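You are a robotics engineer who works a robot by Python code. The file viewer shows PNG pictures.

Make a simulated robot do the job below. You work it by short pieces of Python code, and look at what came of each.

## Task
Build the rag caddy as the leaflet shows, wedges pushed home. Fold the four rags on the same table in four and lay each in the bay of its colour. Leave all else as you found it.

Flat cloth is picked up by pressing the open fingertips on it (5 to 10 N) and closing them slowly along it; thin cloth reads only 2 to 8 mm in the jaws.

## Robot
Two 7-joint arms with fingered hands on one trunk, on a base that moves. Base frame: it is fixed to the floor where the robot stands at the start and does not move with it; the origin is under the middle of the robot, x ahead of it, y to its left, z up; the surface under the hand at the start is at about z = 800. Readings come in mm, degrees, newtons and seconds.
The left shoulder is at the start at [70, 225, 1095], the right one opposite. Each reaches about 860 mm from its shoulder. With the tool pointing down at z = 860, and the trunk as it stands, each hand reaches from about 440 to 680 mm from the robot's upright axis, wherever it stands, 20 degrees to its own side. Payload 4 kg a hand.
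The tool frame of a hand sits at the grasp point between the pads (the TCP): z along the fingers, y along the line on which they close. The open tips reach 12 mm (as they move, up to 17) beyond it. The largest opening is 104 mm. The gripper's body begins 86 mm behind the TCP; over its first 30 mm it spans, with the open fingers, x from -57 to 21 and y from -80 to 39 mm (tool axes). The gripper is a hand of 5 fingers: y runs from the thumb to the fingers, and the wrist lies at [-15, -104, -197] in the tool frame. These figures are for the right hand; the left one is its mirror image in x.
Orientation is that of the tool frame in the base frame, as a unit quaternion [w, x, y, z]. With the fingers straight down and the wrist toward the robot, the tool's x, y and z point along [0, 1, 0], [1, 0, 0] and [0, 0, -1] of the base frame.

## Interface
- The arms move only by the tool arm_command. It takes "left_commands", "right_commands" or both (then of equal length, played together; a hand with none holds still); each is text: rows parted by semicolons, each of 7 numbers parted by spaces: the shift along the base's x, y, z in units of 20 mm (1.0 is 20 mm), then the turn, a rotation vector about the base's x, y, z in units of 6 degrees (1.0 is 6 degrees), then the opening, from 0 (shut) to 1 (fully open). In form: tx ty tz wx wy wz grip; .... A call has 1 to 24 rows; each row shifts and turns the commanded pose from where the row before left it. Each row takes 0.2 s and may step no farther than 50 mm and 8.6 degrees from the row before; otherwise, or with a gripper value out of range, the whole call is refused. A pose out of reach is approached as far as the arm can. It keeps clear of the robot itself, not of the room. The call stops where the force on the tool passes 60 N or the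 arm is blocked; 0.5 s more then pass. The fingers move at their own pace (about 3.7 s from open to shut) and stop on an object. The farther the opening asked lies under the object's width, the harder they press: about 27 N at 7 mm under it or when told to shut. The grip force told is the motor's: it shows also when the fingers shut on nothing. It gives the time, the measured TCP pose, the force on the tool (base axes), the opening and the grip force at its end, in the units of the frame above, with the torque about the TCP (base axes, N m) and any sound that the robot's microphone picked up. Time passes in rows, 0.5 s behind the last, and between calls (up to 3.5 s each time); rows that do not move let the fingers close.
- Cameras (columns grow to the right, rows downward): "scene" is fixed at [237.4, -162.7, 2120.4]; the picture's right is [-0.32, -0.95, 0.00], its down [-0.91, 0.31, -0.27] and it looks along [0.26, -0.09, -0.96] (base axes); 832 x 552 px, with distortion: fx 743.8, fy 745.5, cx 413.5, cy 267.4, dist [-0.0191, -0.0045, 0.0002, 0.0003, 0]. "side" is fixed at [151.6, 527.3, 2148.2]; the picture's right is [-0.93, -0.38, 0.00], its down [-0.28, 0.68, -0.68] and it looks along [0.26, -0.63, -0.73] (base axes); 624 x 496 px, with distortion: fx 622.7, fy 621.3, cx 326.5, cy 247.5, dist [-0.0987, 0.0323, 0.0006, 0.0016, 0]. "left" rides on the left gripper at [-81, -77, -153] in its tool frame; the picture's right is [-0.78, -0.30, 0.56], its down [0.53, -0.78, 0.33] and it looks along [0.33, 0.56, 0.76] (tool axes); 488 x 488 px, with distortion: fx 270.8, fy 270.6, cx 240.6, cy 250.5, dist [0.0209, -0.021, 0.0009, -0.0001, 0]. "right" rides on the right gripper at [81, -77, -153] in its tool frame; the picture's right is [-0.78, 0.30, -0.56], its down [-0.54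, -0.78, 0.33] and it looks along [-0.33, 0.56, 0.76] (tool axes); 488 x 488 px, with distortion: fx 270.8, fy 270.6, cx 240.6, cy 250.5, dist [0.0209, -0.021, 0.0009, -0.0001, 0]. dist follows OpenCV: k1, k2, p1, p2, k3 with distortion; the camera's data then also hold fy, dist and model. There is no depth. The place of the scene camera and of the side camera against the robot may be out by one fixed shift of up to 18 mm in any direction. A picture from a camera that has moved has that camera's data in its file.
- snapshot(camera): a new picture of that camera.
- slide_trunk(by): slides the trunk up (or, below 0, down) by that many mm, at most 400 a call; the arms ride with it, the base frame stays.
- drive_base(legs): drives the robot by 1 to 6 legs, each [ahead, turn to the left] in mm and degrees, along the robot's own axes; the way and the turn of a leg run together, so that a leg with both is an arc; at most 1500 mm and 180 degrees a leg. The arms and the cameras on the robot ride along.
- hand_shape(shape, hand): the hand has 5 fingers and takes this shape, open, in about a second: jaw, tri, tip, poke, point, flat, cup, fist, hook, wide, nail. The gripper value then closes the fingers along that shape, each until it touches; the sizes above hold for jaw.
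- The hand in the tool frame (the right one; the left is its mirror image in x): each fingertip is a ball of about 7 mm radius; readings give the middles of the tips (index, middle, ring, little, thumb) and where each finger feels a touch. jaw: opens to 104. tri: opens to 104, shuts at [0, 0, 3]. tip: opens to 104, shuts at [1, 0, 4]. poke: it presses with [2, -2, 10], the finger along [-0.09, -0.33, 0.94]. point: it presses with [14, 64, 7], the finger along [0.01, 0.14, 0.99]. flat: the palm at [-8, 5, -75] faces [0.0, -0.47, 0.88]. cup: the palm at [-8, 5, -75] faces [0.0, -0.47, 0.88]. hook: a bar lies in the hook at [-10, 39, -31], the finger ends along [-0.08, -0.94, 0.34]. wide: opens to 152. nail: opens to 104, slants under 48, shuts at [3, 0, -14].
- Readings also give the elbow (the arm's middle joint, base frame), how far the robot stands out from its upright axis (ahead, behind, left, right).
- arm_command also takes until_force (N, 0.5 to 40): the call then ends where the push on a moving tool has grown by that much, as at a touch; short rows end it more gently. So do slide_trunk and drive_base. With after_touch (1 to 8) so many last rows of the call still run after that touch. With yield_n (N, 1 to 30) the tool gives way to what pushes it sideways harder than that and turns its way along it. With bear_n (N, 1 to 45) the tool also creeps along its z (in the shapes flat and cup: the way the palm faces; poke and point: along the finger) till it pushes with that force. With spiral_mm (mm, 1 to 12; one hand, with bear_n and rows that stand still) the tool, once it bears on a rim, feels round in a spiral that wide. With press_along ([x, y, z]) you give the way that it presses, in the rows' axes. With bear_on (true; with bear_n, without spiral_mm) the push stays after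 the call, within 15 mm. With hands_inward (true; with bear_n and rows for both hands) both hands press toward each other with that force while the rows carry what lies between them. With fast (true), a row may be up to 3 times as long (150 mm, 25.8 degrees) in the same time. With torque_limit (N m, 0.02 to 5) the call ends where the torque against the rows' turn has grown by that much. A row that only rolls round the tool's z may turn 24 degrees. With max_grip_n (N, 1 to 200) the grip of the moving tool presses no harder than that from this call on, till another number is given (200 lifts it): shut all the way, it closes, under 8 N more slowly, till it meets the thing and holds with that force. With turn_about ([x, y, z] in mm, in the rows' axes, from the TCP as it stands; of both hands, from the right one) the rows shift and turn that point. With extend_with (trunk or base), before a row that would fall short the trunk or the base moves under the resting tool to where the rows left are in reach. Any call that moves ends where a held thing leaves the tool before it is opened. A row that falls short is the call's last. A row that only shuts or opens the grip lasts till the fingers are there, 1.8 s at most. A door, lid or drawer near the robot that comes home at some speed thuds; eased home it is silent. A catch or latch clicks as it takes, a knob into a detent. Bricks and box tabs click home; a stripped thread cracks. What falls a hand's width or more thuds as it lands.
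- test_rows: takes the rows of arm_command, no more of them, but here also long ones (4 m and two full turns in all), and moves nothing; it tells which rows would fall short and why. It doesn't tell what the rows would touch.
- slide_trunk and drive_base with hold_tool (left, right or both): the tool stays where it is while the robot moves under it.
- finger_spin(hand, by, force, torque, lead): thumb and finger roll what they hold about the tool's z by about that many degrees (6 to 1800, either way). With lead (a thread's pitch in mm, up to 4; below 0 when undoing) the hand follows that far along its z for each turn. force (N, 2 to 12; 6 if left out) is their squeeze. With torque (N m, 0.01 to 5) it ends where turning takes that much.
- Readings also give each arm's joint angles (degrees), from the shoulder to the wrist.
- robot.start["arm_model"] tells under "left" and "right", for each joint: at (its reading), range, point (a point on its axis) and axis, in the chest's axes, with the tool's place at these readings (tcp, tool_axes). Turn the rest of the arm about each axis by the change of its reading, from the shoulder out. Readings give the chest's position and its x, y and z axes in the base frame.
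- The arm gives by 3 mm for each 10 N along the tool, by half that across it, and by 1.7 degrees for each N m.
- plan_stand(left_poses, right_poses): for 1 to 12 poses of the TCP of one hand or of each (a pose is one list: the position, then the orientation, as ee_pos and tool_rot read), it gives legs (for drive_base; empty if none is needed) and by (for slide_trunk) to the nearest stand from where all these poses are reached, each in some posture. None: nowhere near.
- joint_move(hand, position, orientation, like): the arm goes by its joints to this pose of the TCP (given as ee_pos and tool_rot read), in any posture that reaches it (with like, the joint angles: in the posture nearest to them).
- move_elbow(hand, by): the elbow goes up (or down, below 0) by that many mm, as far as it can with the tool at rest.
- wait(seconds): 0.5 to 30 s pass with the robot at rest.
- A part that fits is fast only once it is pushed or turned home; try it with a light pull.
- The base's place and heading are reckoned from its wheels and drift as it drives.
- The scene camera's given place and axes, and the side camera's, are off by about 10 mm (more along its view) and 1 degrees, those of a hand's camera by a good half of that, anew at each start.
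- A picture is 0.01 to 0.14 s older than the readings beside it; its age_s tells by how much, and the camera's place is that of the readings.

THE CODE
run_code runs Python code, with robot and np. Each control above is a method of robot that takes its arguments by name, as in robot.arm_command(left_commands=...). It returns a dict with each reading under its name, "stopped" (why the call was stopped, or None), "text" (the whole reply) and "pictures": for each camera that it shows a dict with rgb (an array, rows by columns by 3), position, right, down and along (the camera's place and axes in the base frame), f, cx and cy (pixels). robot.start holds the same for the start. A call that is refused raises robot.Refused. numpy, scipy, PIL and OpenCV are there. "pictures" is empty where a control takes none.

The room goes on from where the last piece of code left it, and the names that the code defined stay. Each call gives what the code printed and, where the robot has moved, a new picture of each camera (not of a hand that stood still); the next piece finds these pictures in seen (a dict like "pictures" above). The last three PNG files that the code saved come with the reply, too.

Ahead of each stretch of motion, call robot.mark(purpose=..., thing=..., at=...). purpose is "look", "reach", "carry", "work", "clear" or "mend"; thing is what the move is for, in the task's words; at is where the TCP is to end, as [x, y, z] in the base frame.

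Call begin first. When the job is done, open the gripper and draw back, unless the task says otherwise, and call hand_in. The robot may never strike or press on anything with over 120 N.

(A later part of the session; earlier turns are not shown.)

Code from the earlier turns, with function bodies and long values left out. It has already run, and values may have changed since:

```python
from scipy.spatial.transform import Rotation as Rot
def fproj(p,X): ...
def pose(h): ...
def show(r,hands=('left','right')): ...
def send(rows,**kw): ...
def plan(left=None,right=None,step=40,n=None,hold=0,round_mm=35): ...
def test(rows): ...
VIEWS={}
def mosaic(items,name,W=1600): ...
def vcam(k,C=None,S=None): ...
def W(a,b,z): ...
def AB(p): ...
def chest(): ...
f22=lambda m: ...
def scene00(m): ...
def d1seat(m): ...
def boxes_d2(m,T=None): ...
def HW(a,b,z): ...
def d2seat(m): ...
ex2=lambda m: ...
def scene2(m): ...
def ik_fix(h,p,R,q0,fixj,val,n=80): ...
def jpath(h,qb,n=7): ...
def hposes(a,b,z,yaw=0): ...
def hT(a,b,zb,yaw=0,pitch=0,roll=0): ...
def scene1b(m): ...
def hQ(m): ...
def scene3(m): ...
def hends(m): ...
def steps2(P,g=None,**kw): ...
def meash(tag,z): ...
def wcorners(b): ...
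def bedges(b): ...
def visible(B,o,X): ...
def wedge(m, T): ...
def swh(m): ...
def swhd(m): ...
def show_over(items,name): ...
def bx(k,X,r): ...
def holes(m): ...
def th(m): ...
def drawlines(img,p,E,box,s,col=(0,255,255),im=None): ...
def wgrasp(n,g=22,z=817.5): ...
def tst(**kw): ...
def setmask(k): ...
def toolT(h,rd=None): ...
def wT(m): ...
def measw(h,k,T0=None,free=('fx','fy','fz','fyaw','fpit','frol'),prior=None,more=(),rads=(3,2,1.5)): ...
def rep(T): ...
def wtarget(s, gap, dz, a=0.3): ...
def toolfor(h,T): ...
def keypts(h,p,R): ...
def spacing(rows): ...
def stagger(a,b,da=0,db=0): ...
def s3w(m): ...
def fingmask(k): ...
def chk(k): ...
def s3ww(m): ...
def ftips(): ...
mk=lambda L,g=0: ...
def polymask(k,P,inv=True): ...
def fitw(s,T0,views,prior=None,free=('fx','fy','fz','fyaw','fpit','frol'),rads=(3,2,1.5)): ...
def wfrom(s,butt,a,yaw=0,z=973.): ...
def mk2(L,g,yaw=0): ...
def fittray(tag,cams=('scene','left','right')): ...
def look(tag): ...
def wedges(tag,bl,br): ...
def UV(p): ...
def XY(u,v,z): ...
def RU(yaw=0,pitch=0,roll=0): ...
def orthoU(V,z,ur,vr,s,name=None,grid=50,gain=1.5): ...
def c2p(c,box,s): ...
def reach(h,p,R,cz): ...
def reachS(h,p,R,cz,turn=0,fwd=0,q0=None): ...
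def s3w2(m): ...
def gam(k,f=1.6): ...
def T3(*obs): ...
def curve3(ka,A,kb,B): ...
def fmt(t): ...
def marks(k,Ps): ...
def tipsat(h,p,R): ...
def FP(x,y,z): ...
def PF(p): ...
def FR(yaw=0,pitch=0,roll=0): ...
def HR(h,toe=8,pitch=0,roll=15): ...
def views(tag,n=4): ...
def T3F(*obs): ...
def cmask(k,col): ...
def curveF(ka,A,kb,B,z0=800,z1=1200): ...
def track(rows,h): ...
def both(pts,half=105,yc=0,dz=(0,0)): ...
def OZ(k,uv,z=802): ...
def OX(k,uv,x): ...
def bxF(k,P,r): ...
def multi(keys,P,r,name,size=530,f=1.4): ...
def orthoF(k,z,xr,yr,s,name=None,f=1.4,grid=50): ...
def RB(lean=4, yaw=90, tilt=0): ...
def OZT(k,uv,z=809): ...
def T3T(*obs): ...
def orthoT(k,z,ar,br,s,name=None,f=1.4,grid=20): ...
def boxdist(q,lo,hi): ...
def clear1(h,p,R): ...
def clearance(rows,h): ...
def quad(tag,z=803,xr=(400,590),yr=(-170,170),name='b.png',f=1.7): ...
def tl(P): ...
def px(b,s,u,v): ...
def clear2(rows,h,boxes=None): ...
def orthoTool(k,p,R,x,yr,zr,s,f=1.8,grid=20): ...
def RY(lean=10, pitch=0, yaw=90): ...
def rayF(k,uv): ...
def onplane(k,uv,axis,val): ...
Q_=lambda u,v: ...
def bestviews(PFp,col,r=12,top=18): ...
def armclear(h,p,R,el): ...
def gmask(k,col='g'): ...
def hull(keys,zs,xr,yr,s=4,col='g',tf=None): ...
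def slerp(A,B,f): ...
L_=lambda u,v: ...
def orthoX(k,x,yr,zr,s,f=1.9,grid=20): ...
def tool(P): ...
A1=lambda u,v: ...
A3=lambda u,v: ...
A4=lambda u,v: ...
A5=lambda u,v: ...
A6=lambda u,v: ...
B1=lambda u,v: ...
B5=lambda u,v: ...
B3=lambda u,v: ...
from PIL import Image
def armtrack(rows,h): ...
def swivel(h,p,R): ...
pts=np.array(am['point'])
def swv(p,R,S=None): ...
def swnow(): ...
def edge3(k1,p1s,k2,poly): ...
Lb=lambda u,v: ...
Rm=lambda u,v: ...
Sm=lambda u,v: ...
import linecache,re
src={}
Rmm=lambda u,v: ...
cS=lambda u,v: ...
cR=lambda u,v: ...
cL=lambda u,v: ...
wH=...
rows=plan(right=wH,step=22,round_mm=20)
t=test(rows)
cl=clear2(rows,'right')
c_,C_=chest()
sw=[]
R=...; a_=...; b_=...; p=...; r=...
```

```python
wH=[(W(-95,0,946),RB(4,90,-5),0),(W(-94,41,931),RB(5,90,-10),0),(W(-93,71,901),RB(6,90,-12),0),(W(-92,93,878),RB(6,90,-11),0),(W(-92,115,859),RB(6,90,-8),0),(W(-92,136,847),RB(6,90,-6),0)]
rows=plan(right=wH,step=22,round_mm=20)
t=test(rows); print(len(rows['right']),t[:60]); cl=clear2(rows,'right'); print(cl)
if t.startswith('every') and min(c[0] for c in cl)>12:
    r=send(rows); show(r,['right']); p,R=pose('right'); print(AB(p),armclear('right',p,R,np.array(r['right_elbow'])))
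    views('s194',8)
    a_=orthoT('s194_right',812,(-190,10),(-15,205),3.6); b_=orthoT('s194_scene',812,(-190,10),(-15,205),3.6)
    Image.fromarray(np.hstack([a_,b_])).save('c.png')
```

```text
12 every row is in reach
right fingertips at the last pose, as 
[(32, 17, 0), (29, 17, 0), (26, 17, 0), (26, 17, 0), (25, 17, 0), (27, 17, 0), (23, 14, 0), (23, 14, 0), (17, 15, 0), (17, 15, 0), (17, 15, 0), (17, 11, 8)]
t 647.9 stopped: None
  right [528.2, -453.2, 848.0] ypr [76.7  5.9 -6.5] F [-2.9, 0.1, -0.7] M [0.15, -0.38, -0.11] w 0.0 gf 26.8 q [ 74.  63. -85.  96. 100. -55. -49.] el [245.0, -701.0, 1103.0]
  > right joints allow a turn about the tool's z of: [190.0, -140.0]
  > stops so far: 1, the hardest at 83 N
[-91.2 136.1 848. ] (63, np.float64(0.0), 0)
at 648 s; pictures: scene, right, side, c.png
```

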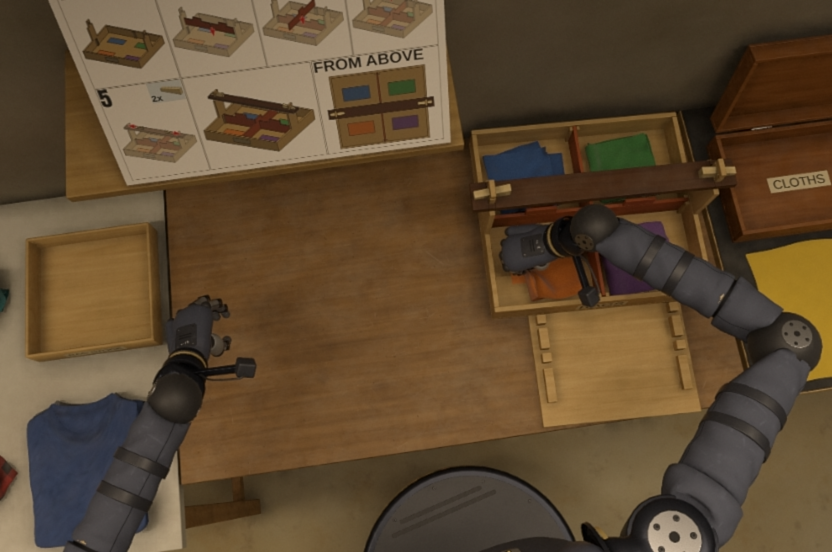

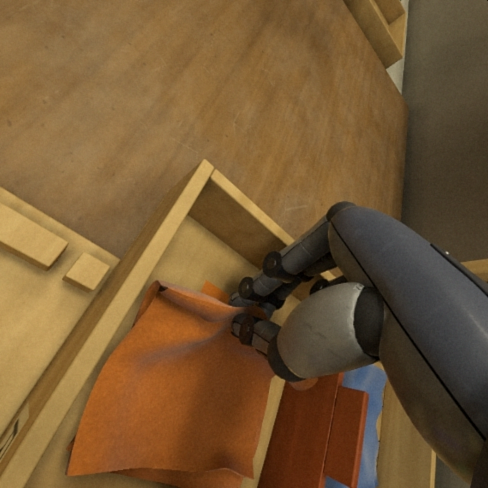

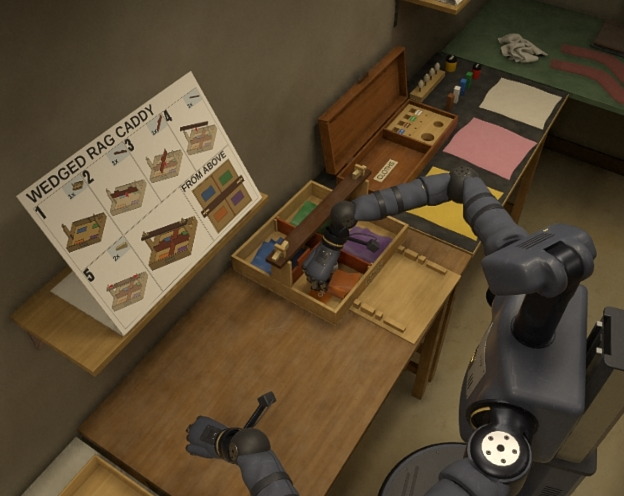

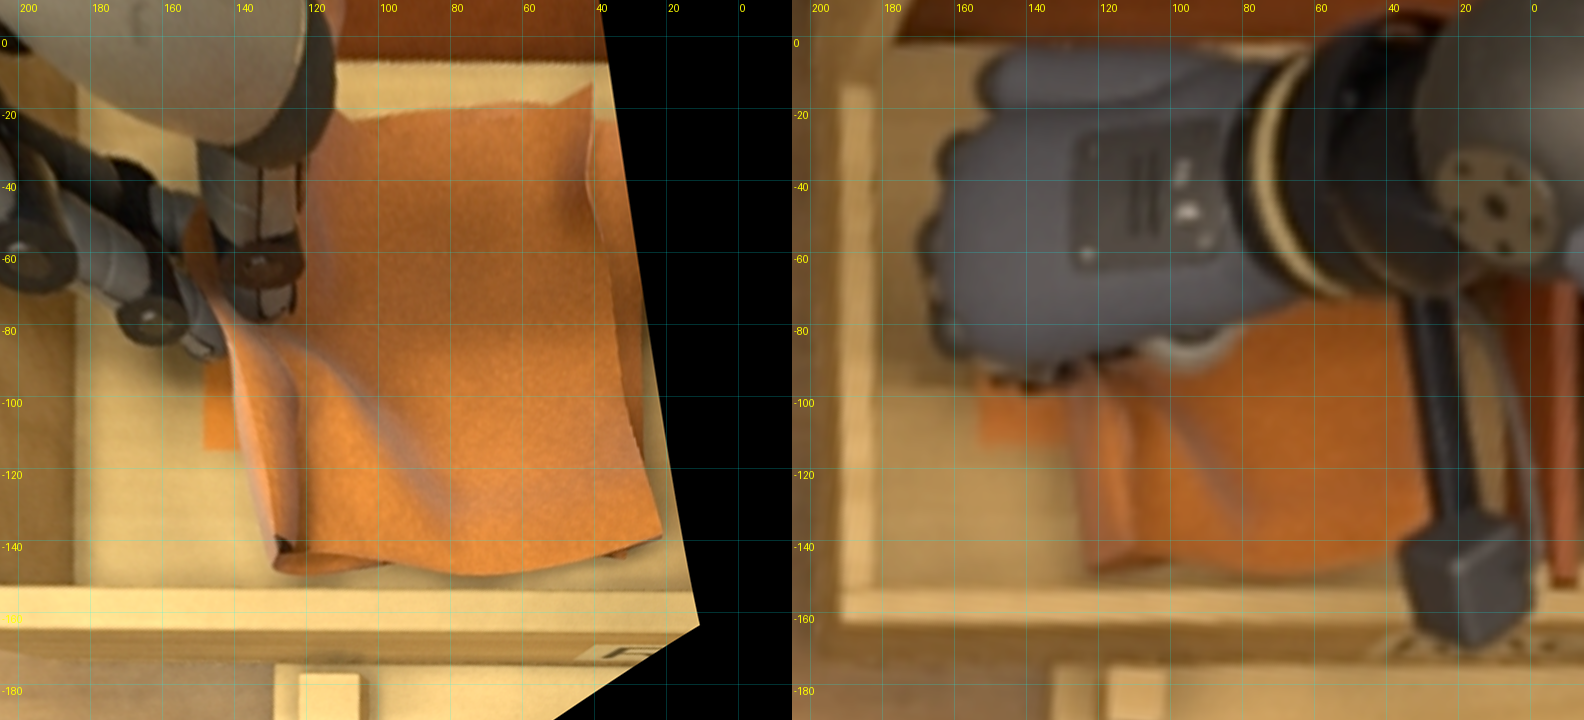

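```python
w1=[(W(-92,146,838),RB(6,90,-3),0)]
rows=plan(right=w1,n=3); print(clear2(rows,'right'))
wI=[(W(-93,152,858),RB(6,90,-3),0.2),(W(-96,163,882),RB(6,90,-3),0.2),(W(-104,168,915),RB(6,90,-3),0.22)]
print(clear2(plan(right=w1+wI,step=12,round_mm=6),'right'))
```

```text
[(16, 11, 8), (13, 11, 8), (11, 11, 8)]
[(15, 11, 8), (13, 11, 8), (11, 10, 8), (14, 10, 8), (20, 9, 8), (21, 9, 8), (25, 17, 3), (27, 17, 3), (29, 17, 3), (30, 17, 3)]
at 648 s; pictures: none, as the robot has not moved
```

```python
r=send(rows); print(r['stopped'],AB(pose('right')[0]))
robot.mark(purpose="clear",thing="orange rag",at=[float(x) for x in np.round(W(-104,168,915))])
r=send({'right':[[0]*6+[0.17]]}); print(r['right_force'],r['right_width'])
rows=plan(right=wI,step=16,round_mm=10); print(clear2(rows,'right'))
r=send(rows); show(r,['right']); print(AB(pose('right')[0]))
views('s195',2);views('s195',8)
a_=orthoT('s195_right',812,(-190,10),(-15,205),3.6); b_=orthoT('s195_scene',812,(-190,10),(-15,205),3.6)
Image.fromarray(np.hstack([a_,b_])).save('b.png')
Image.fromarray(gam('s195_right',1.8)).resize((976,976),Image.LANCZOS).save('c.png')
```

```text
None [-92.9 145.7 837.3]
[-2.6, -5.3, 0.7] 20.9
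[(14, 10, 8), (13, 10, 8), (20, 9, 8), (23, 17, 3), (26, 17, 3), (29, 17, 3), (30, 17, 3)]
t 652.5 stopped: None
  right [522.6, -417.6, 915.5] ypr [77.5  3.4 -5.9] F [-0.4, -1.9, -1.0] M [0.29, -0.09, -0.17] w 23.4 gf 0.0 q [ 79.  62. -80. 100. 102. -61. -42.] el [252.0, -698.0, 1118.0]
  > right joints allow a turn about the tool's z of: [180.0, -150.0]
  > stops so far: 1, the hardest at 83 N
[-104.3  169.7  915.5]
at 653 s; pictures: scene, right, side, b.png, c.png
```

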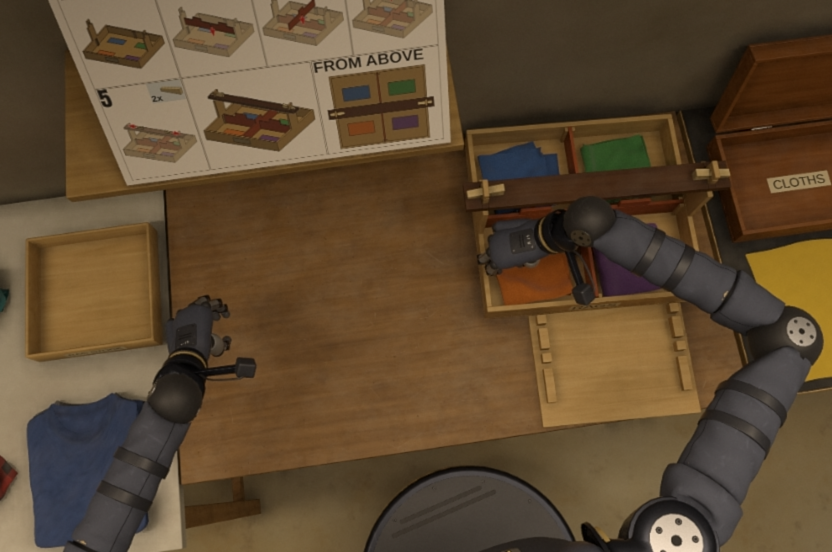

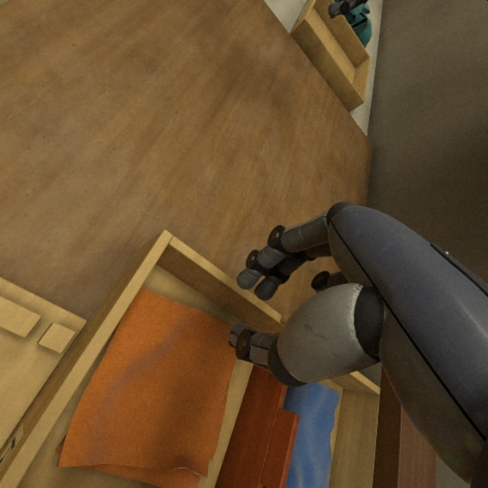

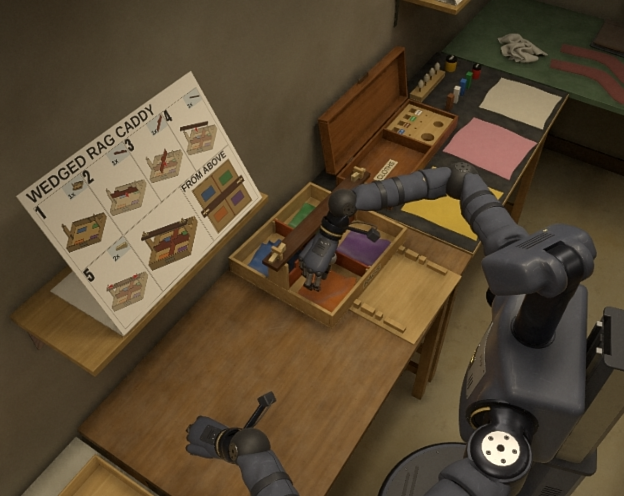

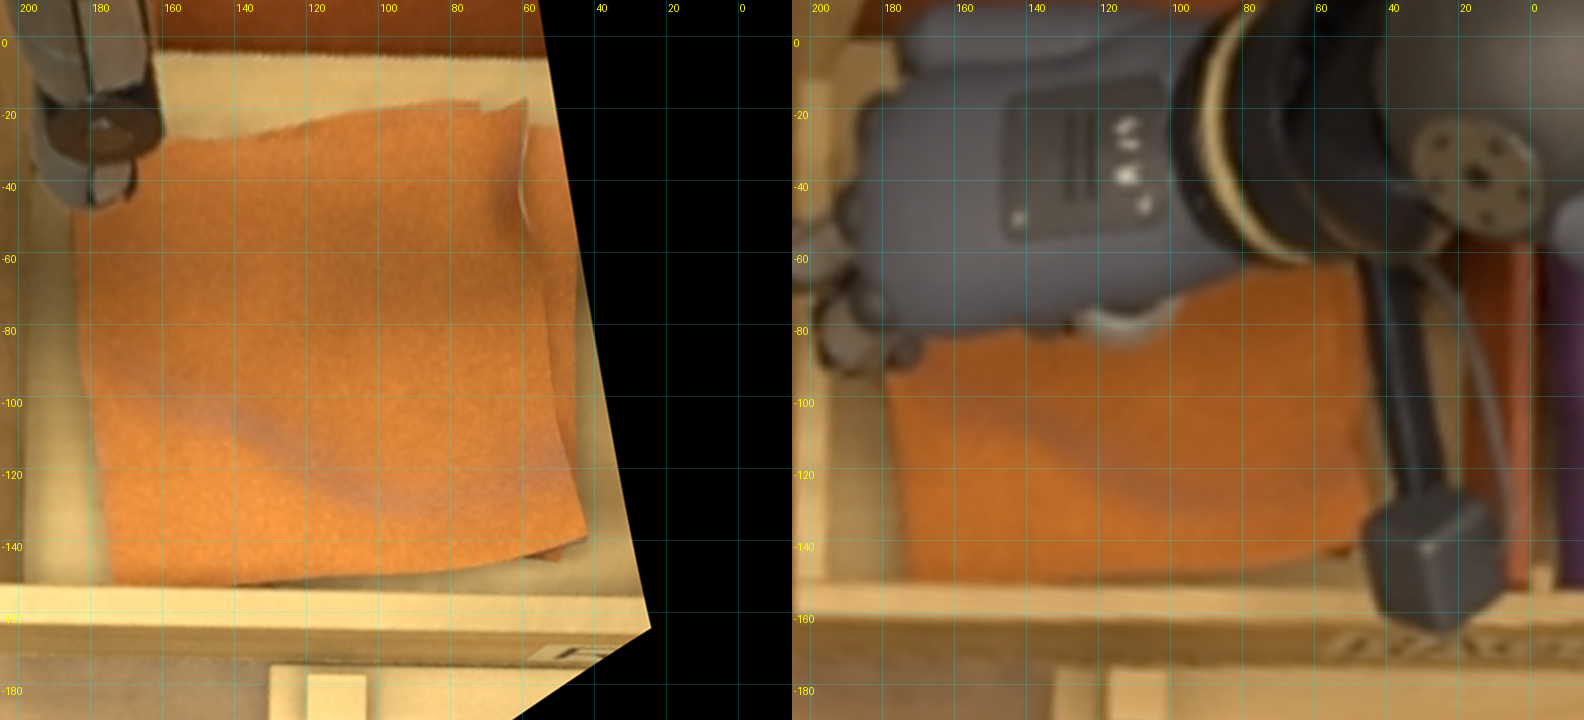

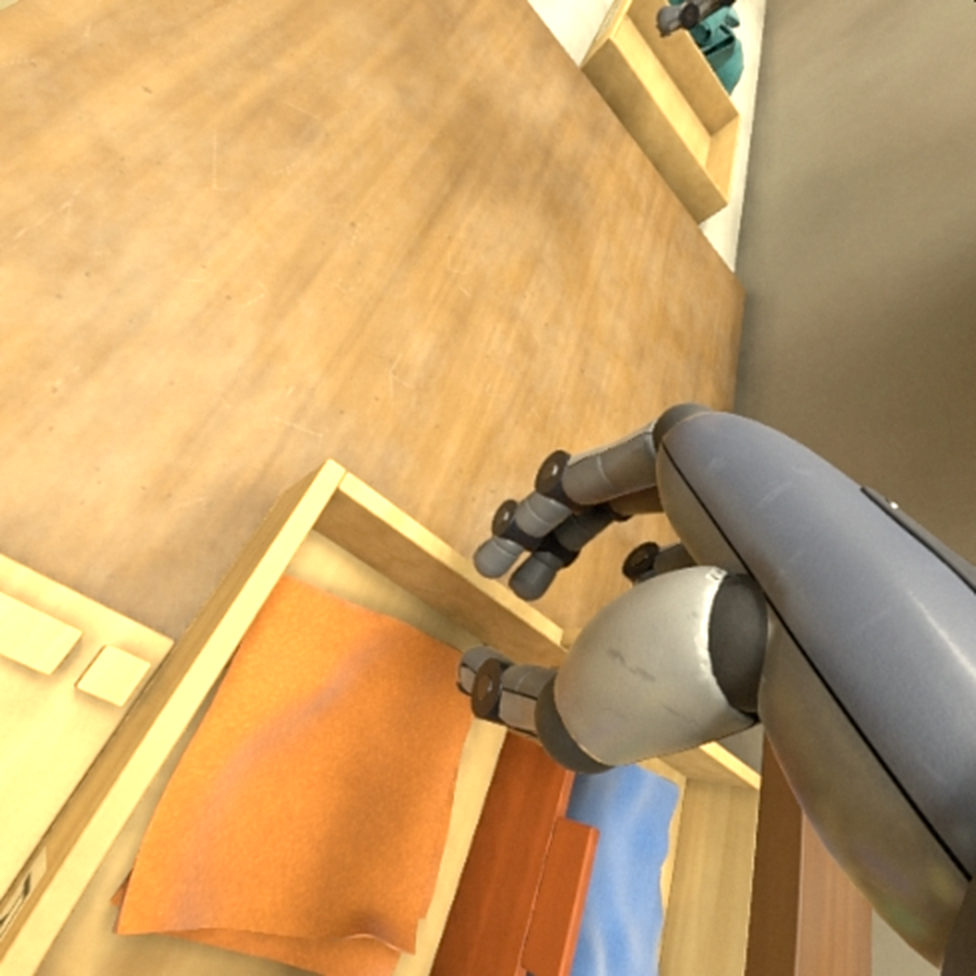

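```python
a=VIEWS['s194_scene']['rgb'].astype(float); b=VIEWS['s195_scene']['rgb'].astype(float)
Image.fromarray(np.clip(np.abs(a-b)*5,0,255).astype(np.uint8)[80:460,430:832]).resize((1206,1140)).save('a.png')
k0=[k for k in VIEWS if k.endswith('scene')][0]; print(k0,len(VIEWS))
st=robot.start['pictures']['scene']['rgb']
Image.fromarray(np.hstack([st[60:460,400:832],VIEWS['s195_scene']['rgb'].astype(np.uint8)[60:460,400:832]])).resize((1728,800),Image.LANCZOS).save('b.png')
print([i for i,s in src.items() if 'blue' in s and i>240])
```

```text
s0_scene 711
[241, 244, 245, 253, 264, 267, 272]
at 653 s; pictures: a.png, b.png
```

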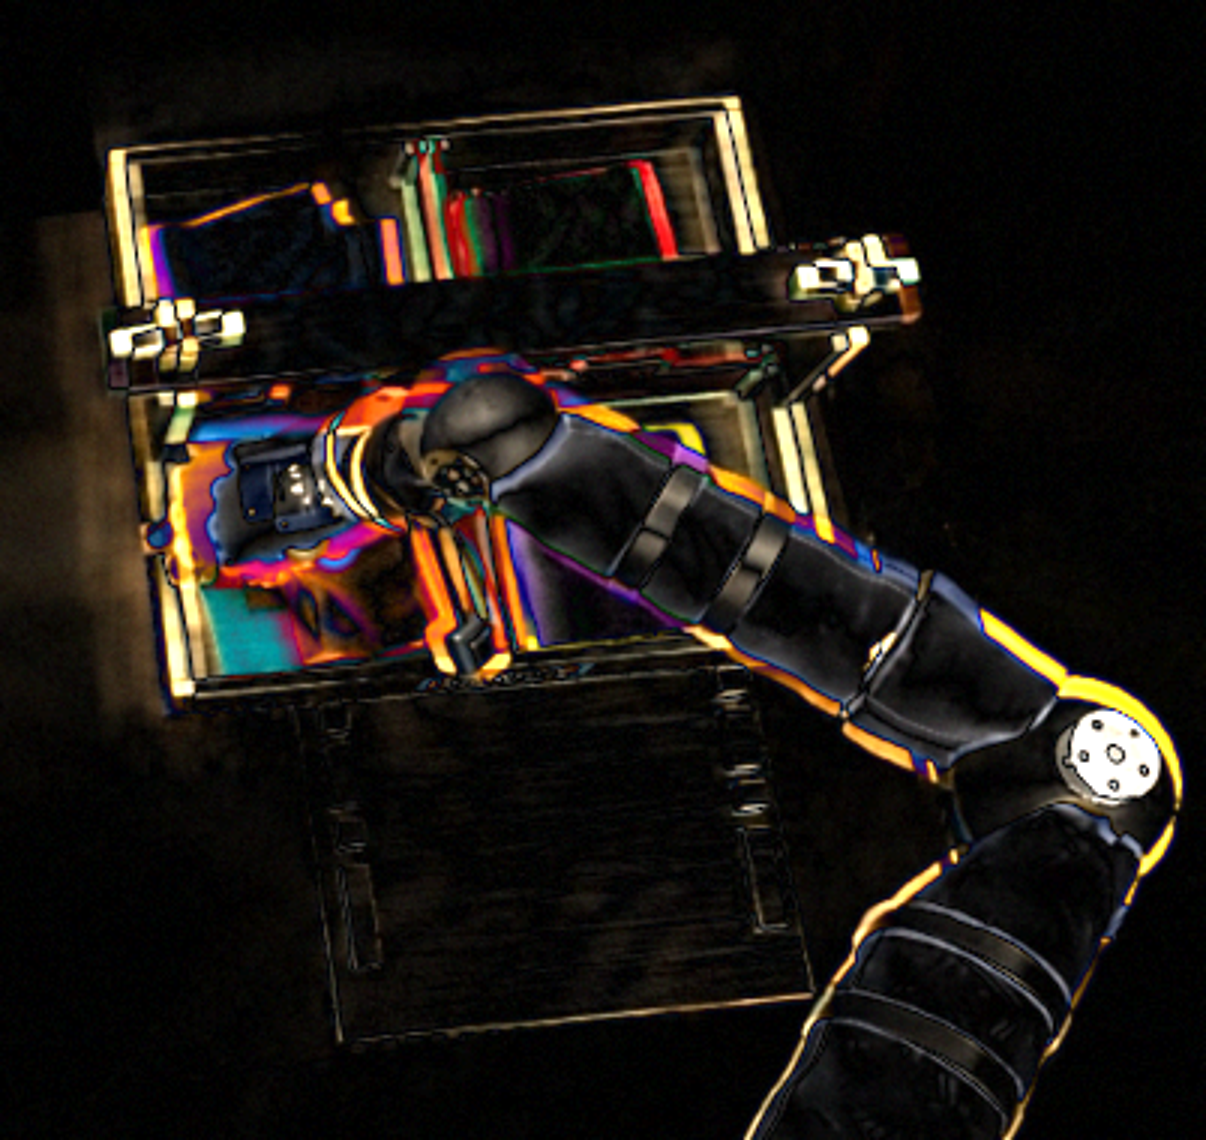

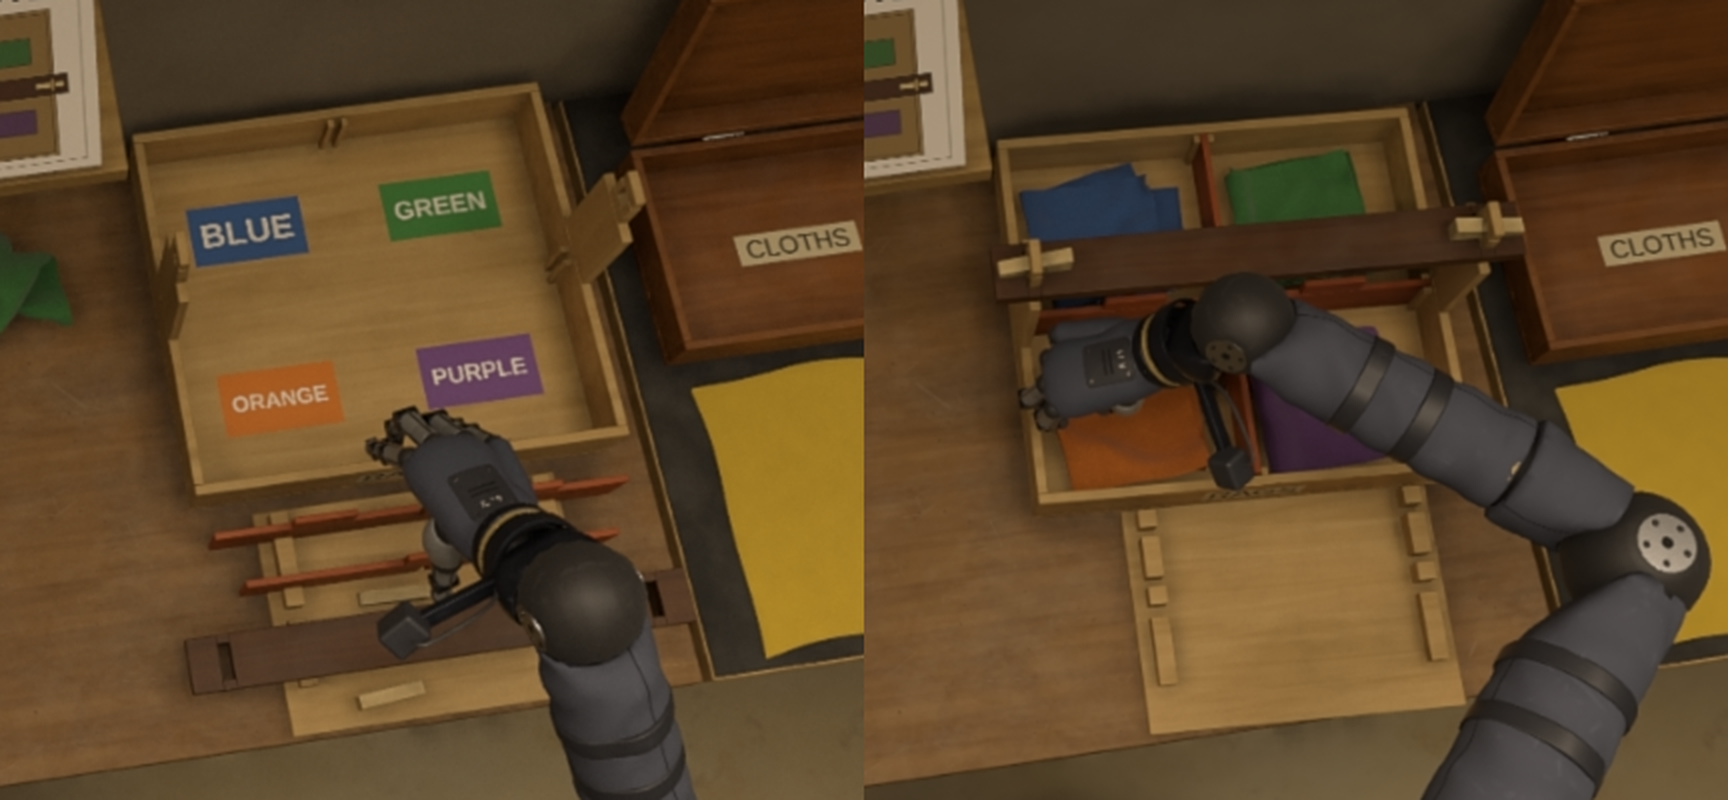

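```python
P=W(90,95,815); out=[]
for k in VIEWS:
    if not k.endswith('_right'): continue
    m=re.match(r's(\d+)',k)
    if not m or int(m.group(1))<125: continue
    c_=vcam(k); d=P-c_['position']
    if d@c_['along']<50: continue
    uv=fproj(c_,P[None])[0]
    if not(10<uv[0]<478 and 10<uv[1]<478): continue
    pt=gam(k,1.0).astype(float)[int(uv[1]),int(uv[0])]
    if pt[2]>pt[0]*1.2: out.append((k,int(np.linalg.norm(d)),uv.round()))
print(out)
for i in (272,273,274,275): print(i,src[i][:700])
```

```text
[('s132_right', 375, array([170., 307.])), ('s134_right', 253, array([205., 321.])), ('s135_right', 257, array([238., 260.])), ('s136_right', 225, array([186., 389.])), ('s139_right', 337, array([253., 199.])), ('s140_right', 209, array([210., 371.])), ('s141_right', 271, array([180., 370.])), ('s158_right', 418, array([379.,  15.])), ('s159_right', 294, array([284., 178.])), ('s160_right', 319, array([238., 226.])), ('s161_right', 319, array([238., 226.])), ('s170_right', 627, array([ 95., 172.])), ('s171_right', 627, array([ 95., 172.])), ('s172_right', 627, array([ 95., 172.])), ('s173_right', 627, array([ 95., 172.])), ('s174_right', 627, array([ 95., 172.])), ('s195_right', 382, array([296., 459.]))]
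272 
robot.mark(purpose="clear",thing="blue rag",at=[float(x) for x in np.round(W(87,138,915))])
r=send({'right':[[0]*6+[0.22]]}); 
wI=[(W(87,139,870),RY(6,5),0.22),(W(87,139,915),RY(4,5),0.22)]
rows=plan(right=wI,step=18); print(clear2(rows,'right'))
r=send(rows); show(r,['right']); print(AB(pose('right')[0]))
views('s141',2);views('s141',8)
a=orthoT('s141_right',810,(-10,190),(-20,200),3.6); b=orthoT('s141_scene',810,(-10,190),(-20,200),3.6)
Image.fromarray(np.hstack([a,b])).save('b.png')
Image.fromarray(gam('s141_right',2.0)).resize((976,976),Image.LANCZOS).save('c.png')

273 
Pg=(735,-105,820)
multi(['s123_left','s125_left','s124_right','s139_right','s141_right','s141_scene'],Pg,115,'a.png',size=530,f=1.8)
multi(['s141_side','s131_left','s126_right','s133_right','s140_right','s127_right'],Pg,115,'b.png',size=530,f=1.8)

274 
Pg=(690,-165,812)
multi(['s123_left','s141_scene','s141_side','s140_right','s141_right','s133_right'],Pg,60,'a.png',size=530,f=1.8)
print([k for k in VIEWS if k.endswith('_right')][-60:])

275 
L_=lambda u,v:('s123_left',px((386,12),6.39,u,v)); C_=lambda u,v:('s141_scene',px((394,186),8.41,u-530,v)); S_=lambda u,v:('s141_side',px((228,291),11.78,u-1060,v))
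Q_=lambda u,v:('s133_right',px((-61,136),5.05,u-1060,v-536))
print('tip',T3F(L_(430,268),C_(884,308),S_(1412,252)))
print('crest',T3F(L_(365,192),S_(1340,192)))
print('edge1',T3F(L_(330,333),C_(835,305)))
for uv in [(430,268),(330,333),(240,318),(150,375),(20,405)]: print('edge',uv,OZ(*L_(*uv),802),OZ(*L_(*uv),808))
for uv in [(884,308),(835,305),(790,283),(730,278),(665,255),(865,215),(840,130),(815,30)]: print('sc',uv,OZ(*C_(*uv),803),OZ(*C_(*uv),815))
a=orthoF('s141_scene',805,(640,830),(-220,-20),4,grid=20,f=1.8); b=orthoF('
at 653 s; pictures: none, as the robot has not moved
```

```python
ims=[orthoT(k,812,(-10,190),(-20,200),3.6,f=2.0) for k in ('s141_right','s160_right','s159_right','s161_scene')]
Image.fromarray(np.vstack([np.hstack(ims[:2]),np.hstack(ims[2:])])).save('a.png')
mosaic([(gam('s141_right',2.0),(60,230,320,488),3),(gam('s160_right',2.2),(150,130,330,310),4.3)],'b.png')
```

```text
at 653 s; pictures: a.png, b.png
```

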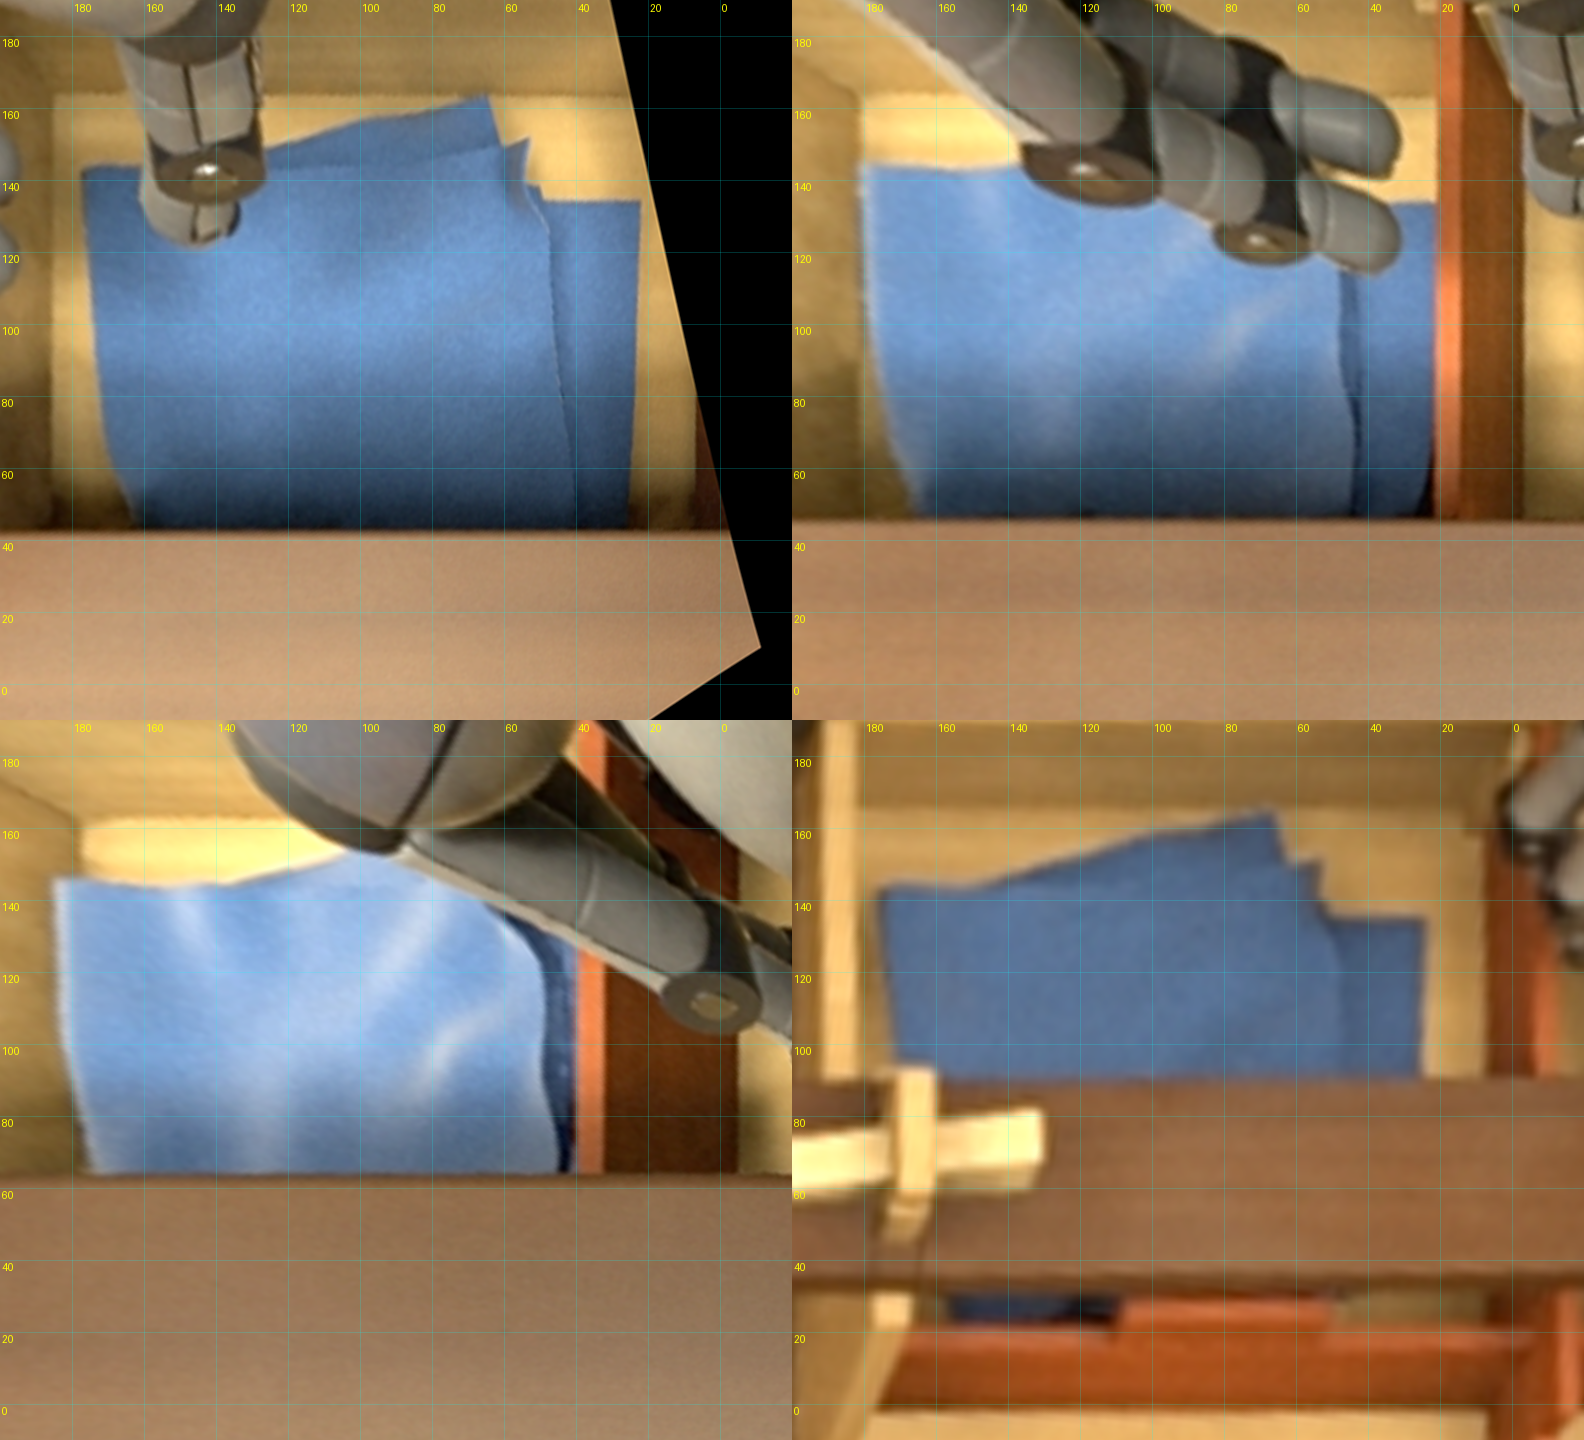

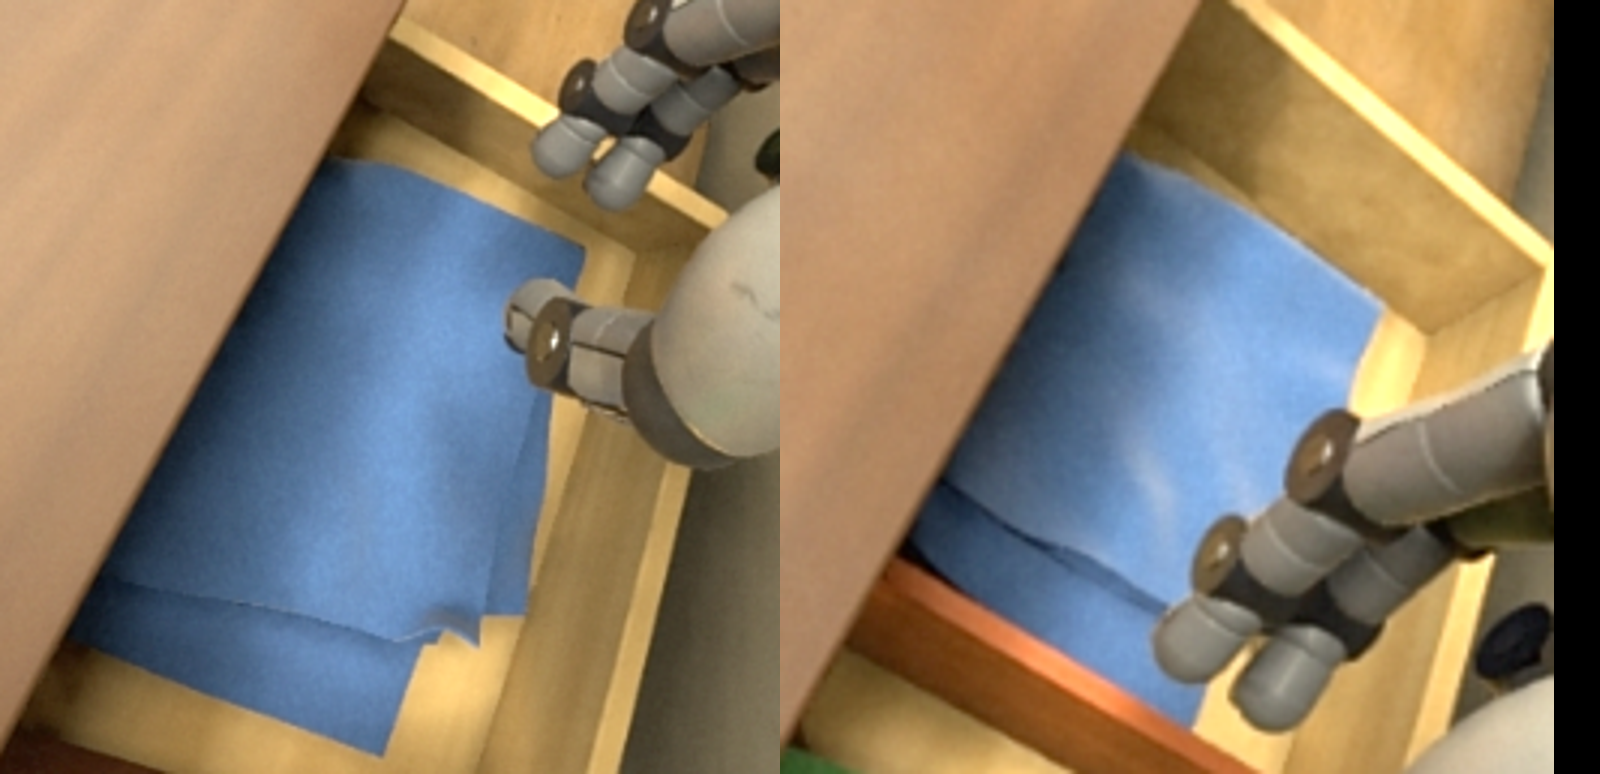

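```python
mosaic([(gam('s184_right',2.2),(370,0,488,200),4),(gam('s171_left',2.2),(370,0,488,200),4),(gam('s184_left',2.2),(0,0,150,200),4)],'a.png')
a_=orthoT('s195_scene',858.6,(-200,200),(-230,230),2.0); b_=orthoT('s195_right',858.6,(-200,200),(-230,230),2.0)
Image.fromarray(np.hstack([a_,b_])).save('b.png')
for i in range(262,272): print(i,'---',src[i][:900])
```

```text
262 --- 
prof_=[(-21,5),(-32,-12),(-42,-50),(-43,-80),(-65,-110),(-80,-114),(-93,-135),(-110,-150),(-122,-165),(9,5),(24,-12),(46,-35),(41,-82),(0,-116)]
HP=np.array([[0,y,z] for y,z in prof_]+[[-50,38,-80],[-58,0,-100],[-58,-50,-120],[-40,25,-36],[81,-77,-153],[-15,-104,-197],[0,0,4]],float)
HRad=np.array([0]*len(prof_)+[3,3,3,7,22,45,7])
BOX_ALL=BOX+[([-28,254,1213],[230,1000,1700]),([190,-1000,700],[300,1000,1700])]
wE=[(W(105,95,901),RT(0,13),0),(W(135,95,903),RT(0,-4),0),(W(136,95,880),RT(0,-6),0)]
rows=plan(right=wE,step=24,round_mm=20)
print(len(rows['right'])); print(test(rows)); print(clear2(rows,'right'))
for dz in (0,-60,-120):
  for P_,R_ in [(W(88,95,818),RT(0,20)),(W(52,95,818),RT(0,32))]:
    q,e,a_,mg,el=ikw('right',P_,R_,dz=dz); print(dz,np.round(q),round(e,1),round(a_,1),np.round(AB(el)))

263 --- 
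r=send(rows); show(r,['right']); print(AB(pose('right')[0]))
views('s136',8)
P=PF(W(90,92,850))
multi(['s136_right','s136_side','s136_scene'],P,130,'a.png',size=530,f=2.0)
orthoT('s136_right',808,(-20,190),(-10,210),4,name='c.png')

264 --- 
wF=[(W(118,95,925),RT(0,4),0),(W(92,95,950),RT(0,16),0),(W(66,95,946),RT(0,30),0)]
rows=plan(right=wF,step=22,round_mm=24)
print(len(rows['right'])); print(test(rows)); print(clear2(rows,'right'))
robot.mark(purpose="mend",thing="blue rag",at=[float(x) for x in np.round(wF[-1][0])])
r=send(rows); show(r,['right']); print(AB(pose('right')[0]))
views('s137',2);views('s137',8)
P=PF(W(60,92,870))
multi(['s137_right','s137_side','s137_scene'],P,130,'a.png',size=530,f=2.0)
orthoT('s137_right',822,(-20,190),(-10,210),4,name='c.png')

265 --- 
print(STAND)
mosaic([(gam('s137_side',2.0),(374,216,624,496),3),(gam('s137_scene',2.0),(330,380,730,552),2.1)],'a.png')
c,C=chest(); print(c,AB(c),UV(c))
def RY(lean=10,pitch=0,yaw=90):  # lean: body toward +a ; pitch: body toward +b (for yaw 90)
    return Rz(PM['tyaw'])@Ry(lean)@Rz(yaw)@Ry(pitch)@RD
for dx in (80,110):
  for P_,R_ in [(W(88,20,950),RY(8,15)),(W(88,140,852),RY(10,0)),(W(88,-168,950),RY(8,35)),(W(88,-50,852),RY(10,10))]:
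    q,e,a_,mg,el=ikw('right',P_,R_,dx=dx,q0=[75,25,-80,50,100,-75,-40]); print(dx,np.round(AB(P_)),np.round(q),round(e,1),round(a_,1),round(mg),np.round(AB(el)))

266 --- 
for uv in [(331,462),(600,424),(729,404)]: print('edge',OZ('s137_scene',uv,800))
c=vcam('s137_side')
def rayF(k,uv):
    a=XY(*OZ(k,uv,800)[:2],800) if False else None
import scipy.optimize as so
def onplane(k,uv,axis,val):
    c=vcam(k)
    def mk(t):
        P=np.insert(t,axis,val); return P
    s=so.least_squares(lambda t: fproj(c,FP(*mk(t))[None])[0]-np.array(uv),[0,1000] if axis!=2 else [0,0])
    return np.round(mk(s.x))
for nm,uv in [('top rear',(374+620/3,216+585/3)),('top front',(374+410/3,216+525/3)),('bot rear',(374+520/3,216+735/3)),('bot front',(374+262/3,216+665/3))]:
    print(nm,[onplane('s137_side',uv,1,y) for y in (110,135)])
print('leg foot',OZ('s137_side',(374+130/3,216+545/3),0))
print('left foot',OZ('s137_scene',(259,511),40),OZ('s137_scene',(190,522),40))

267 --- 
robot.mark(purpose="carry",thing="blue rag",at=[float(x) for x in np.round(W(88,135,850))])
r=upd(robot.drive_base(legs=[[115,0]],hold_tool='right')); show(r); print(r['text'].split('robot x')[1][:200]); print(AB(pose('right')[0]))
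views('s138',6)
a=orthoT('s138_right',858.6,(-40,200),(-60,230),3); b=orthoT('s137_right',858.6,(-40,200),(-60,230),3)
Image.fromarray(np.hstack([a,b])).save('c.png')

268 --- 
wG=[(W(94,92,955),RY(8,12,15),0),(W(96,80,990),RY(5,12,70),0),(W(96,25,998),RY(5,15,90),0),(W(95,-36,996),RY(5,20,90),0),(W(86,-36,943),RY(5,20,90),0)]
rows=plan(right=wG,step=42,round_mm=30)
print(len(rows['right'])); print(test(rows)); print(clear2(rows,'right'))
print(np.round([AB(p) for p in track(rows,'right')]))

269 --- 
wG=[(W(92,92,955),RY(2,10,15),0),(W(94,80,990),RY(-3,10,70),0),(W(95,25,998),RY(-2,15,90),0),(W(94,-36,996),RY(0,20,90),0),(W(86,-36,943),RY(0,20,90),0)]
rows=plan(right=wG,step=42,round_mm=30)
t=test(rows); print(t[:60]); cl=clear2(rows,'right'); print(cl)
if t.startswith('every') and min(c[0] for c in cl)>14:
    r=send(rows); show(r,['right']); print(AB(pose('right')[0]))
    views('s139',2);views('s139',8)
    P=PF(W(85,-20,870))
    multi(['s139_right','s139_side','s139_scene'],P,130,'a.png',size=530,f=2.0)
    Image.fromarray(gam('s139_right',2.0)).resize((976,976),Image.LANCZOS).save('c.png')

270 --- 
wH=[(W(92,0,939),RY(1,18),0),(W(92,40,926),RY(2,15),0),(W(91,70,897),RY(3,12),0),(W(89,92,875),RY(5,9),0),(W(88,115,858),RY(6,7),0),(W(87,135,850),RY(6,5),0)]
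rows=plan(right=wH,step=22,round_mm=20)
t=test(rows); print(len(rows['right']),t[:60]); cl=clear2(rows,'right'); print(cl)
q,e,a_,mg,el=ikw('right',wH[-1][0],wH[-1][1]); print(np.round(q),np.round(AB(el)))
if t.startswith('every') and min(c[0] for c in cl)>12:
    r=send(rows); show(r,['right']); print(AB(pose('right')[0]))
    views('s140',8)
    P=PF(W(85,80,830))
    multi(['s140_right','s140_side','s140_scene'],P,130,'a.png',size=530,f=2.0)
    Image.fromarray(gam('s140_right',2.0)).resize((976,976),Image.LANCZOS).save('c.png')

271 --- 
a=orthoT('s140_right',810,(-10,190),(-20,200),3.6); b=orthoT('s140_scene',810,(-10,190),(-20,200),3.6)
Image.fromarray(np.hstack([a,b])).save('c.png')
at 653 s; pictures: a.png, b.png
```

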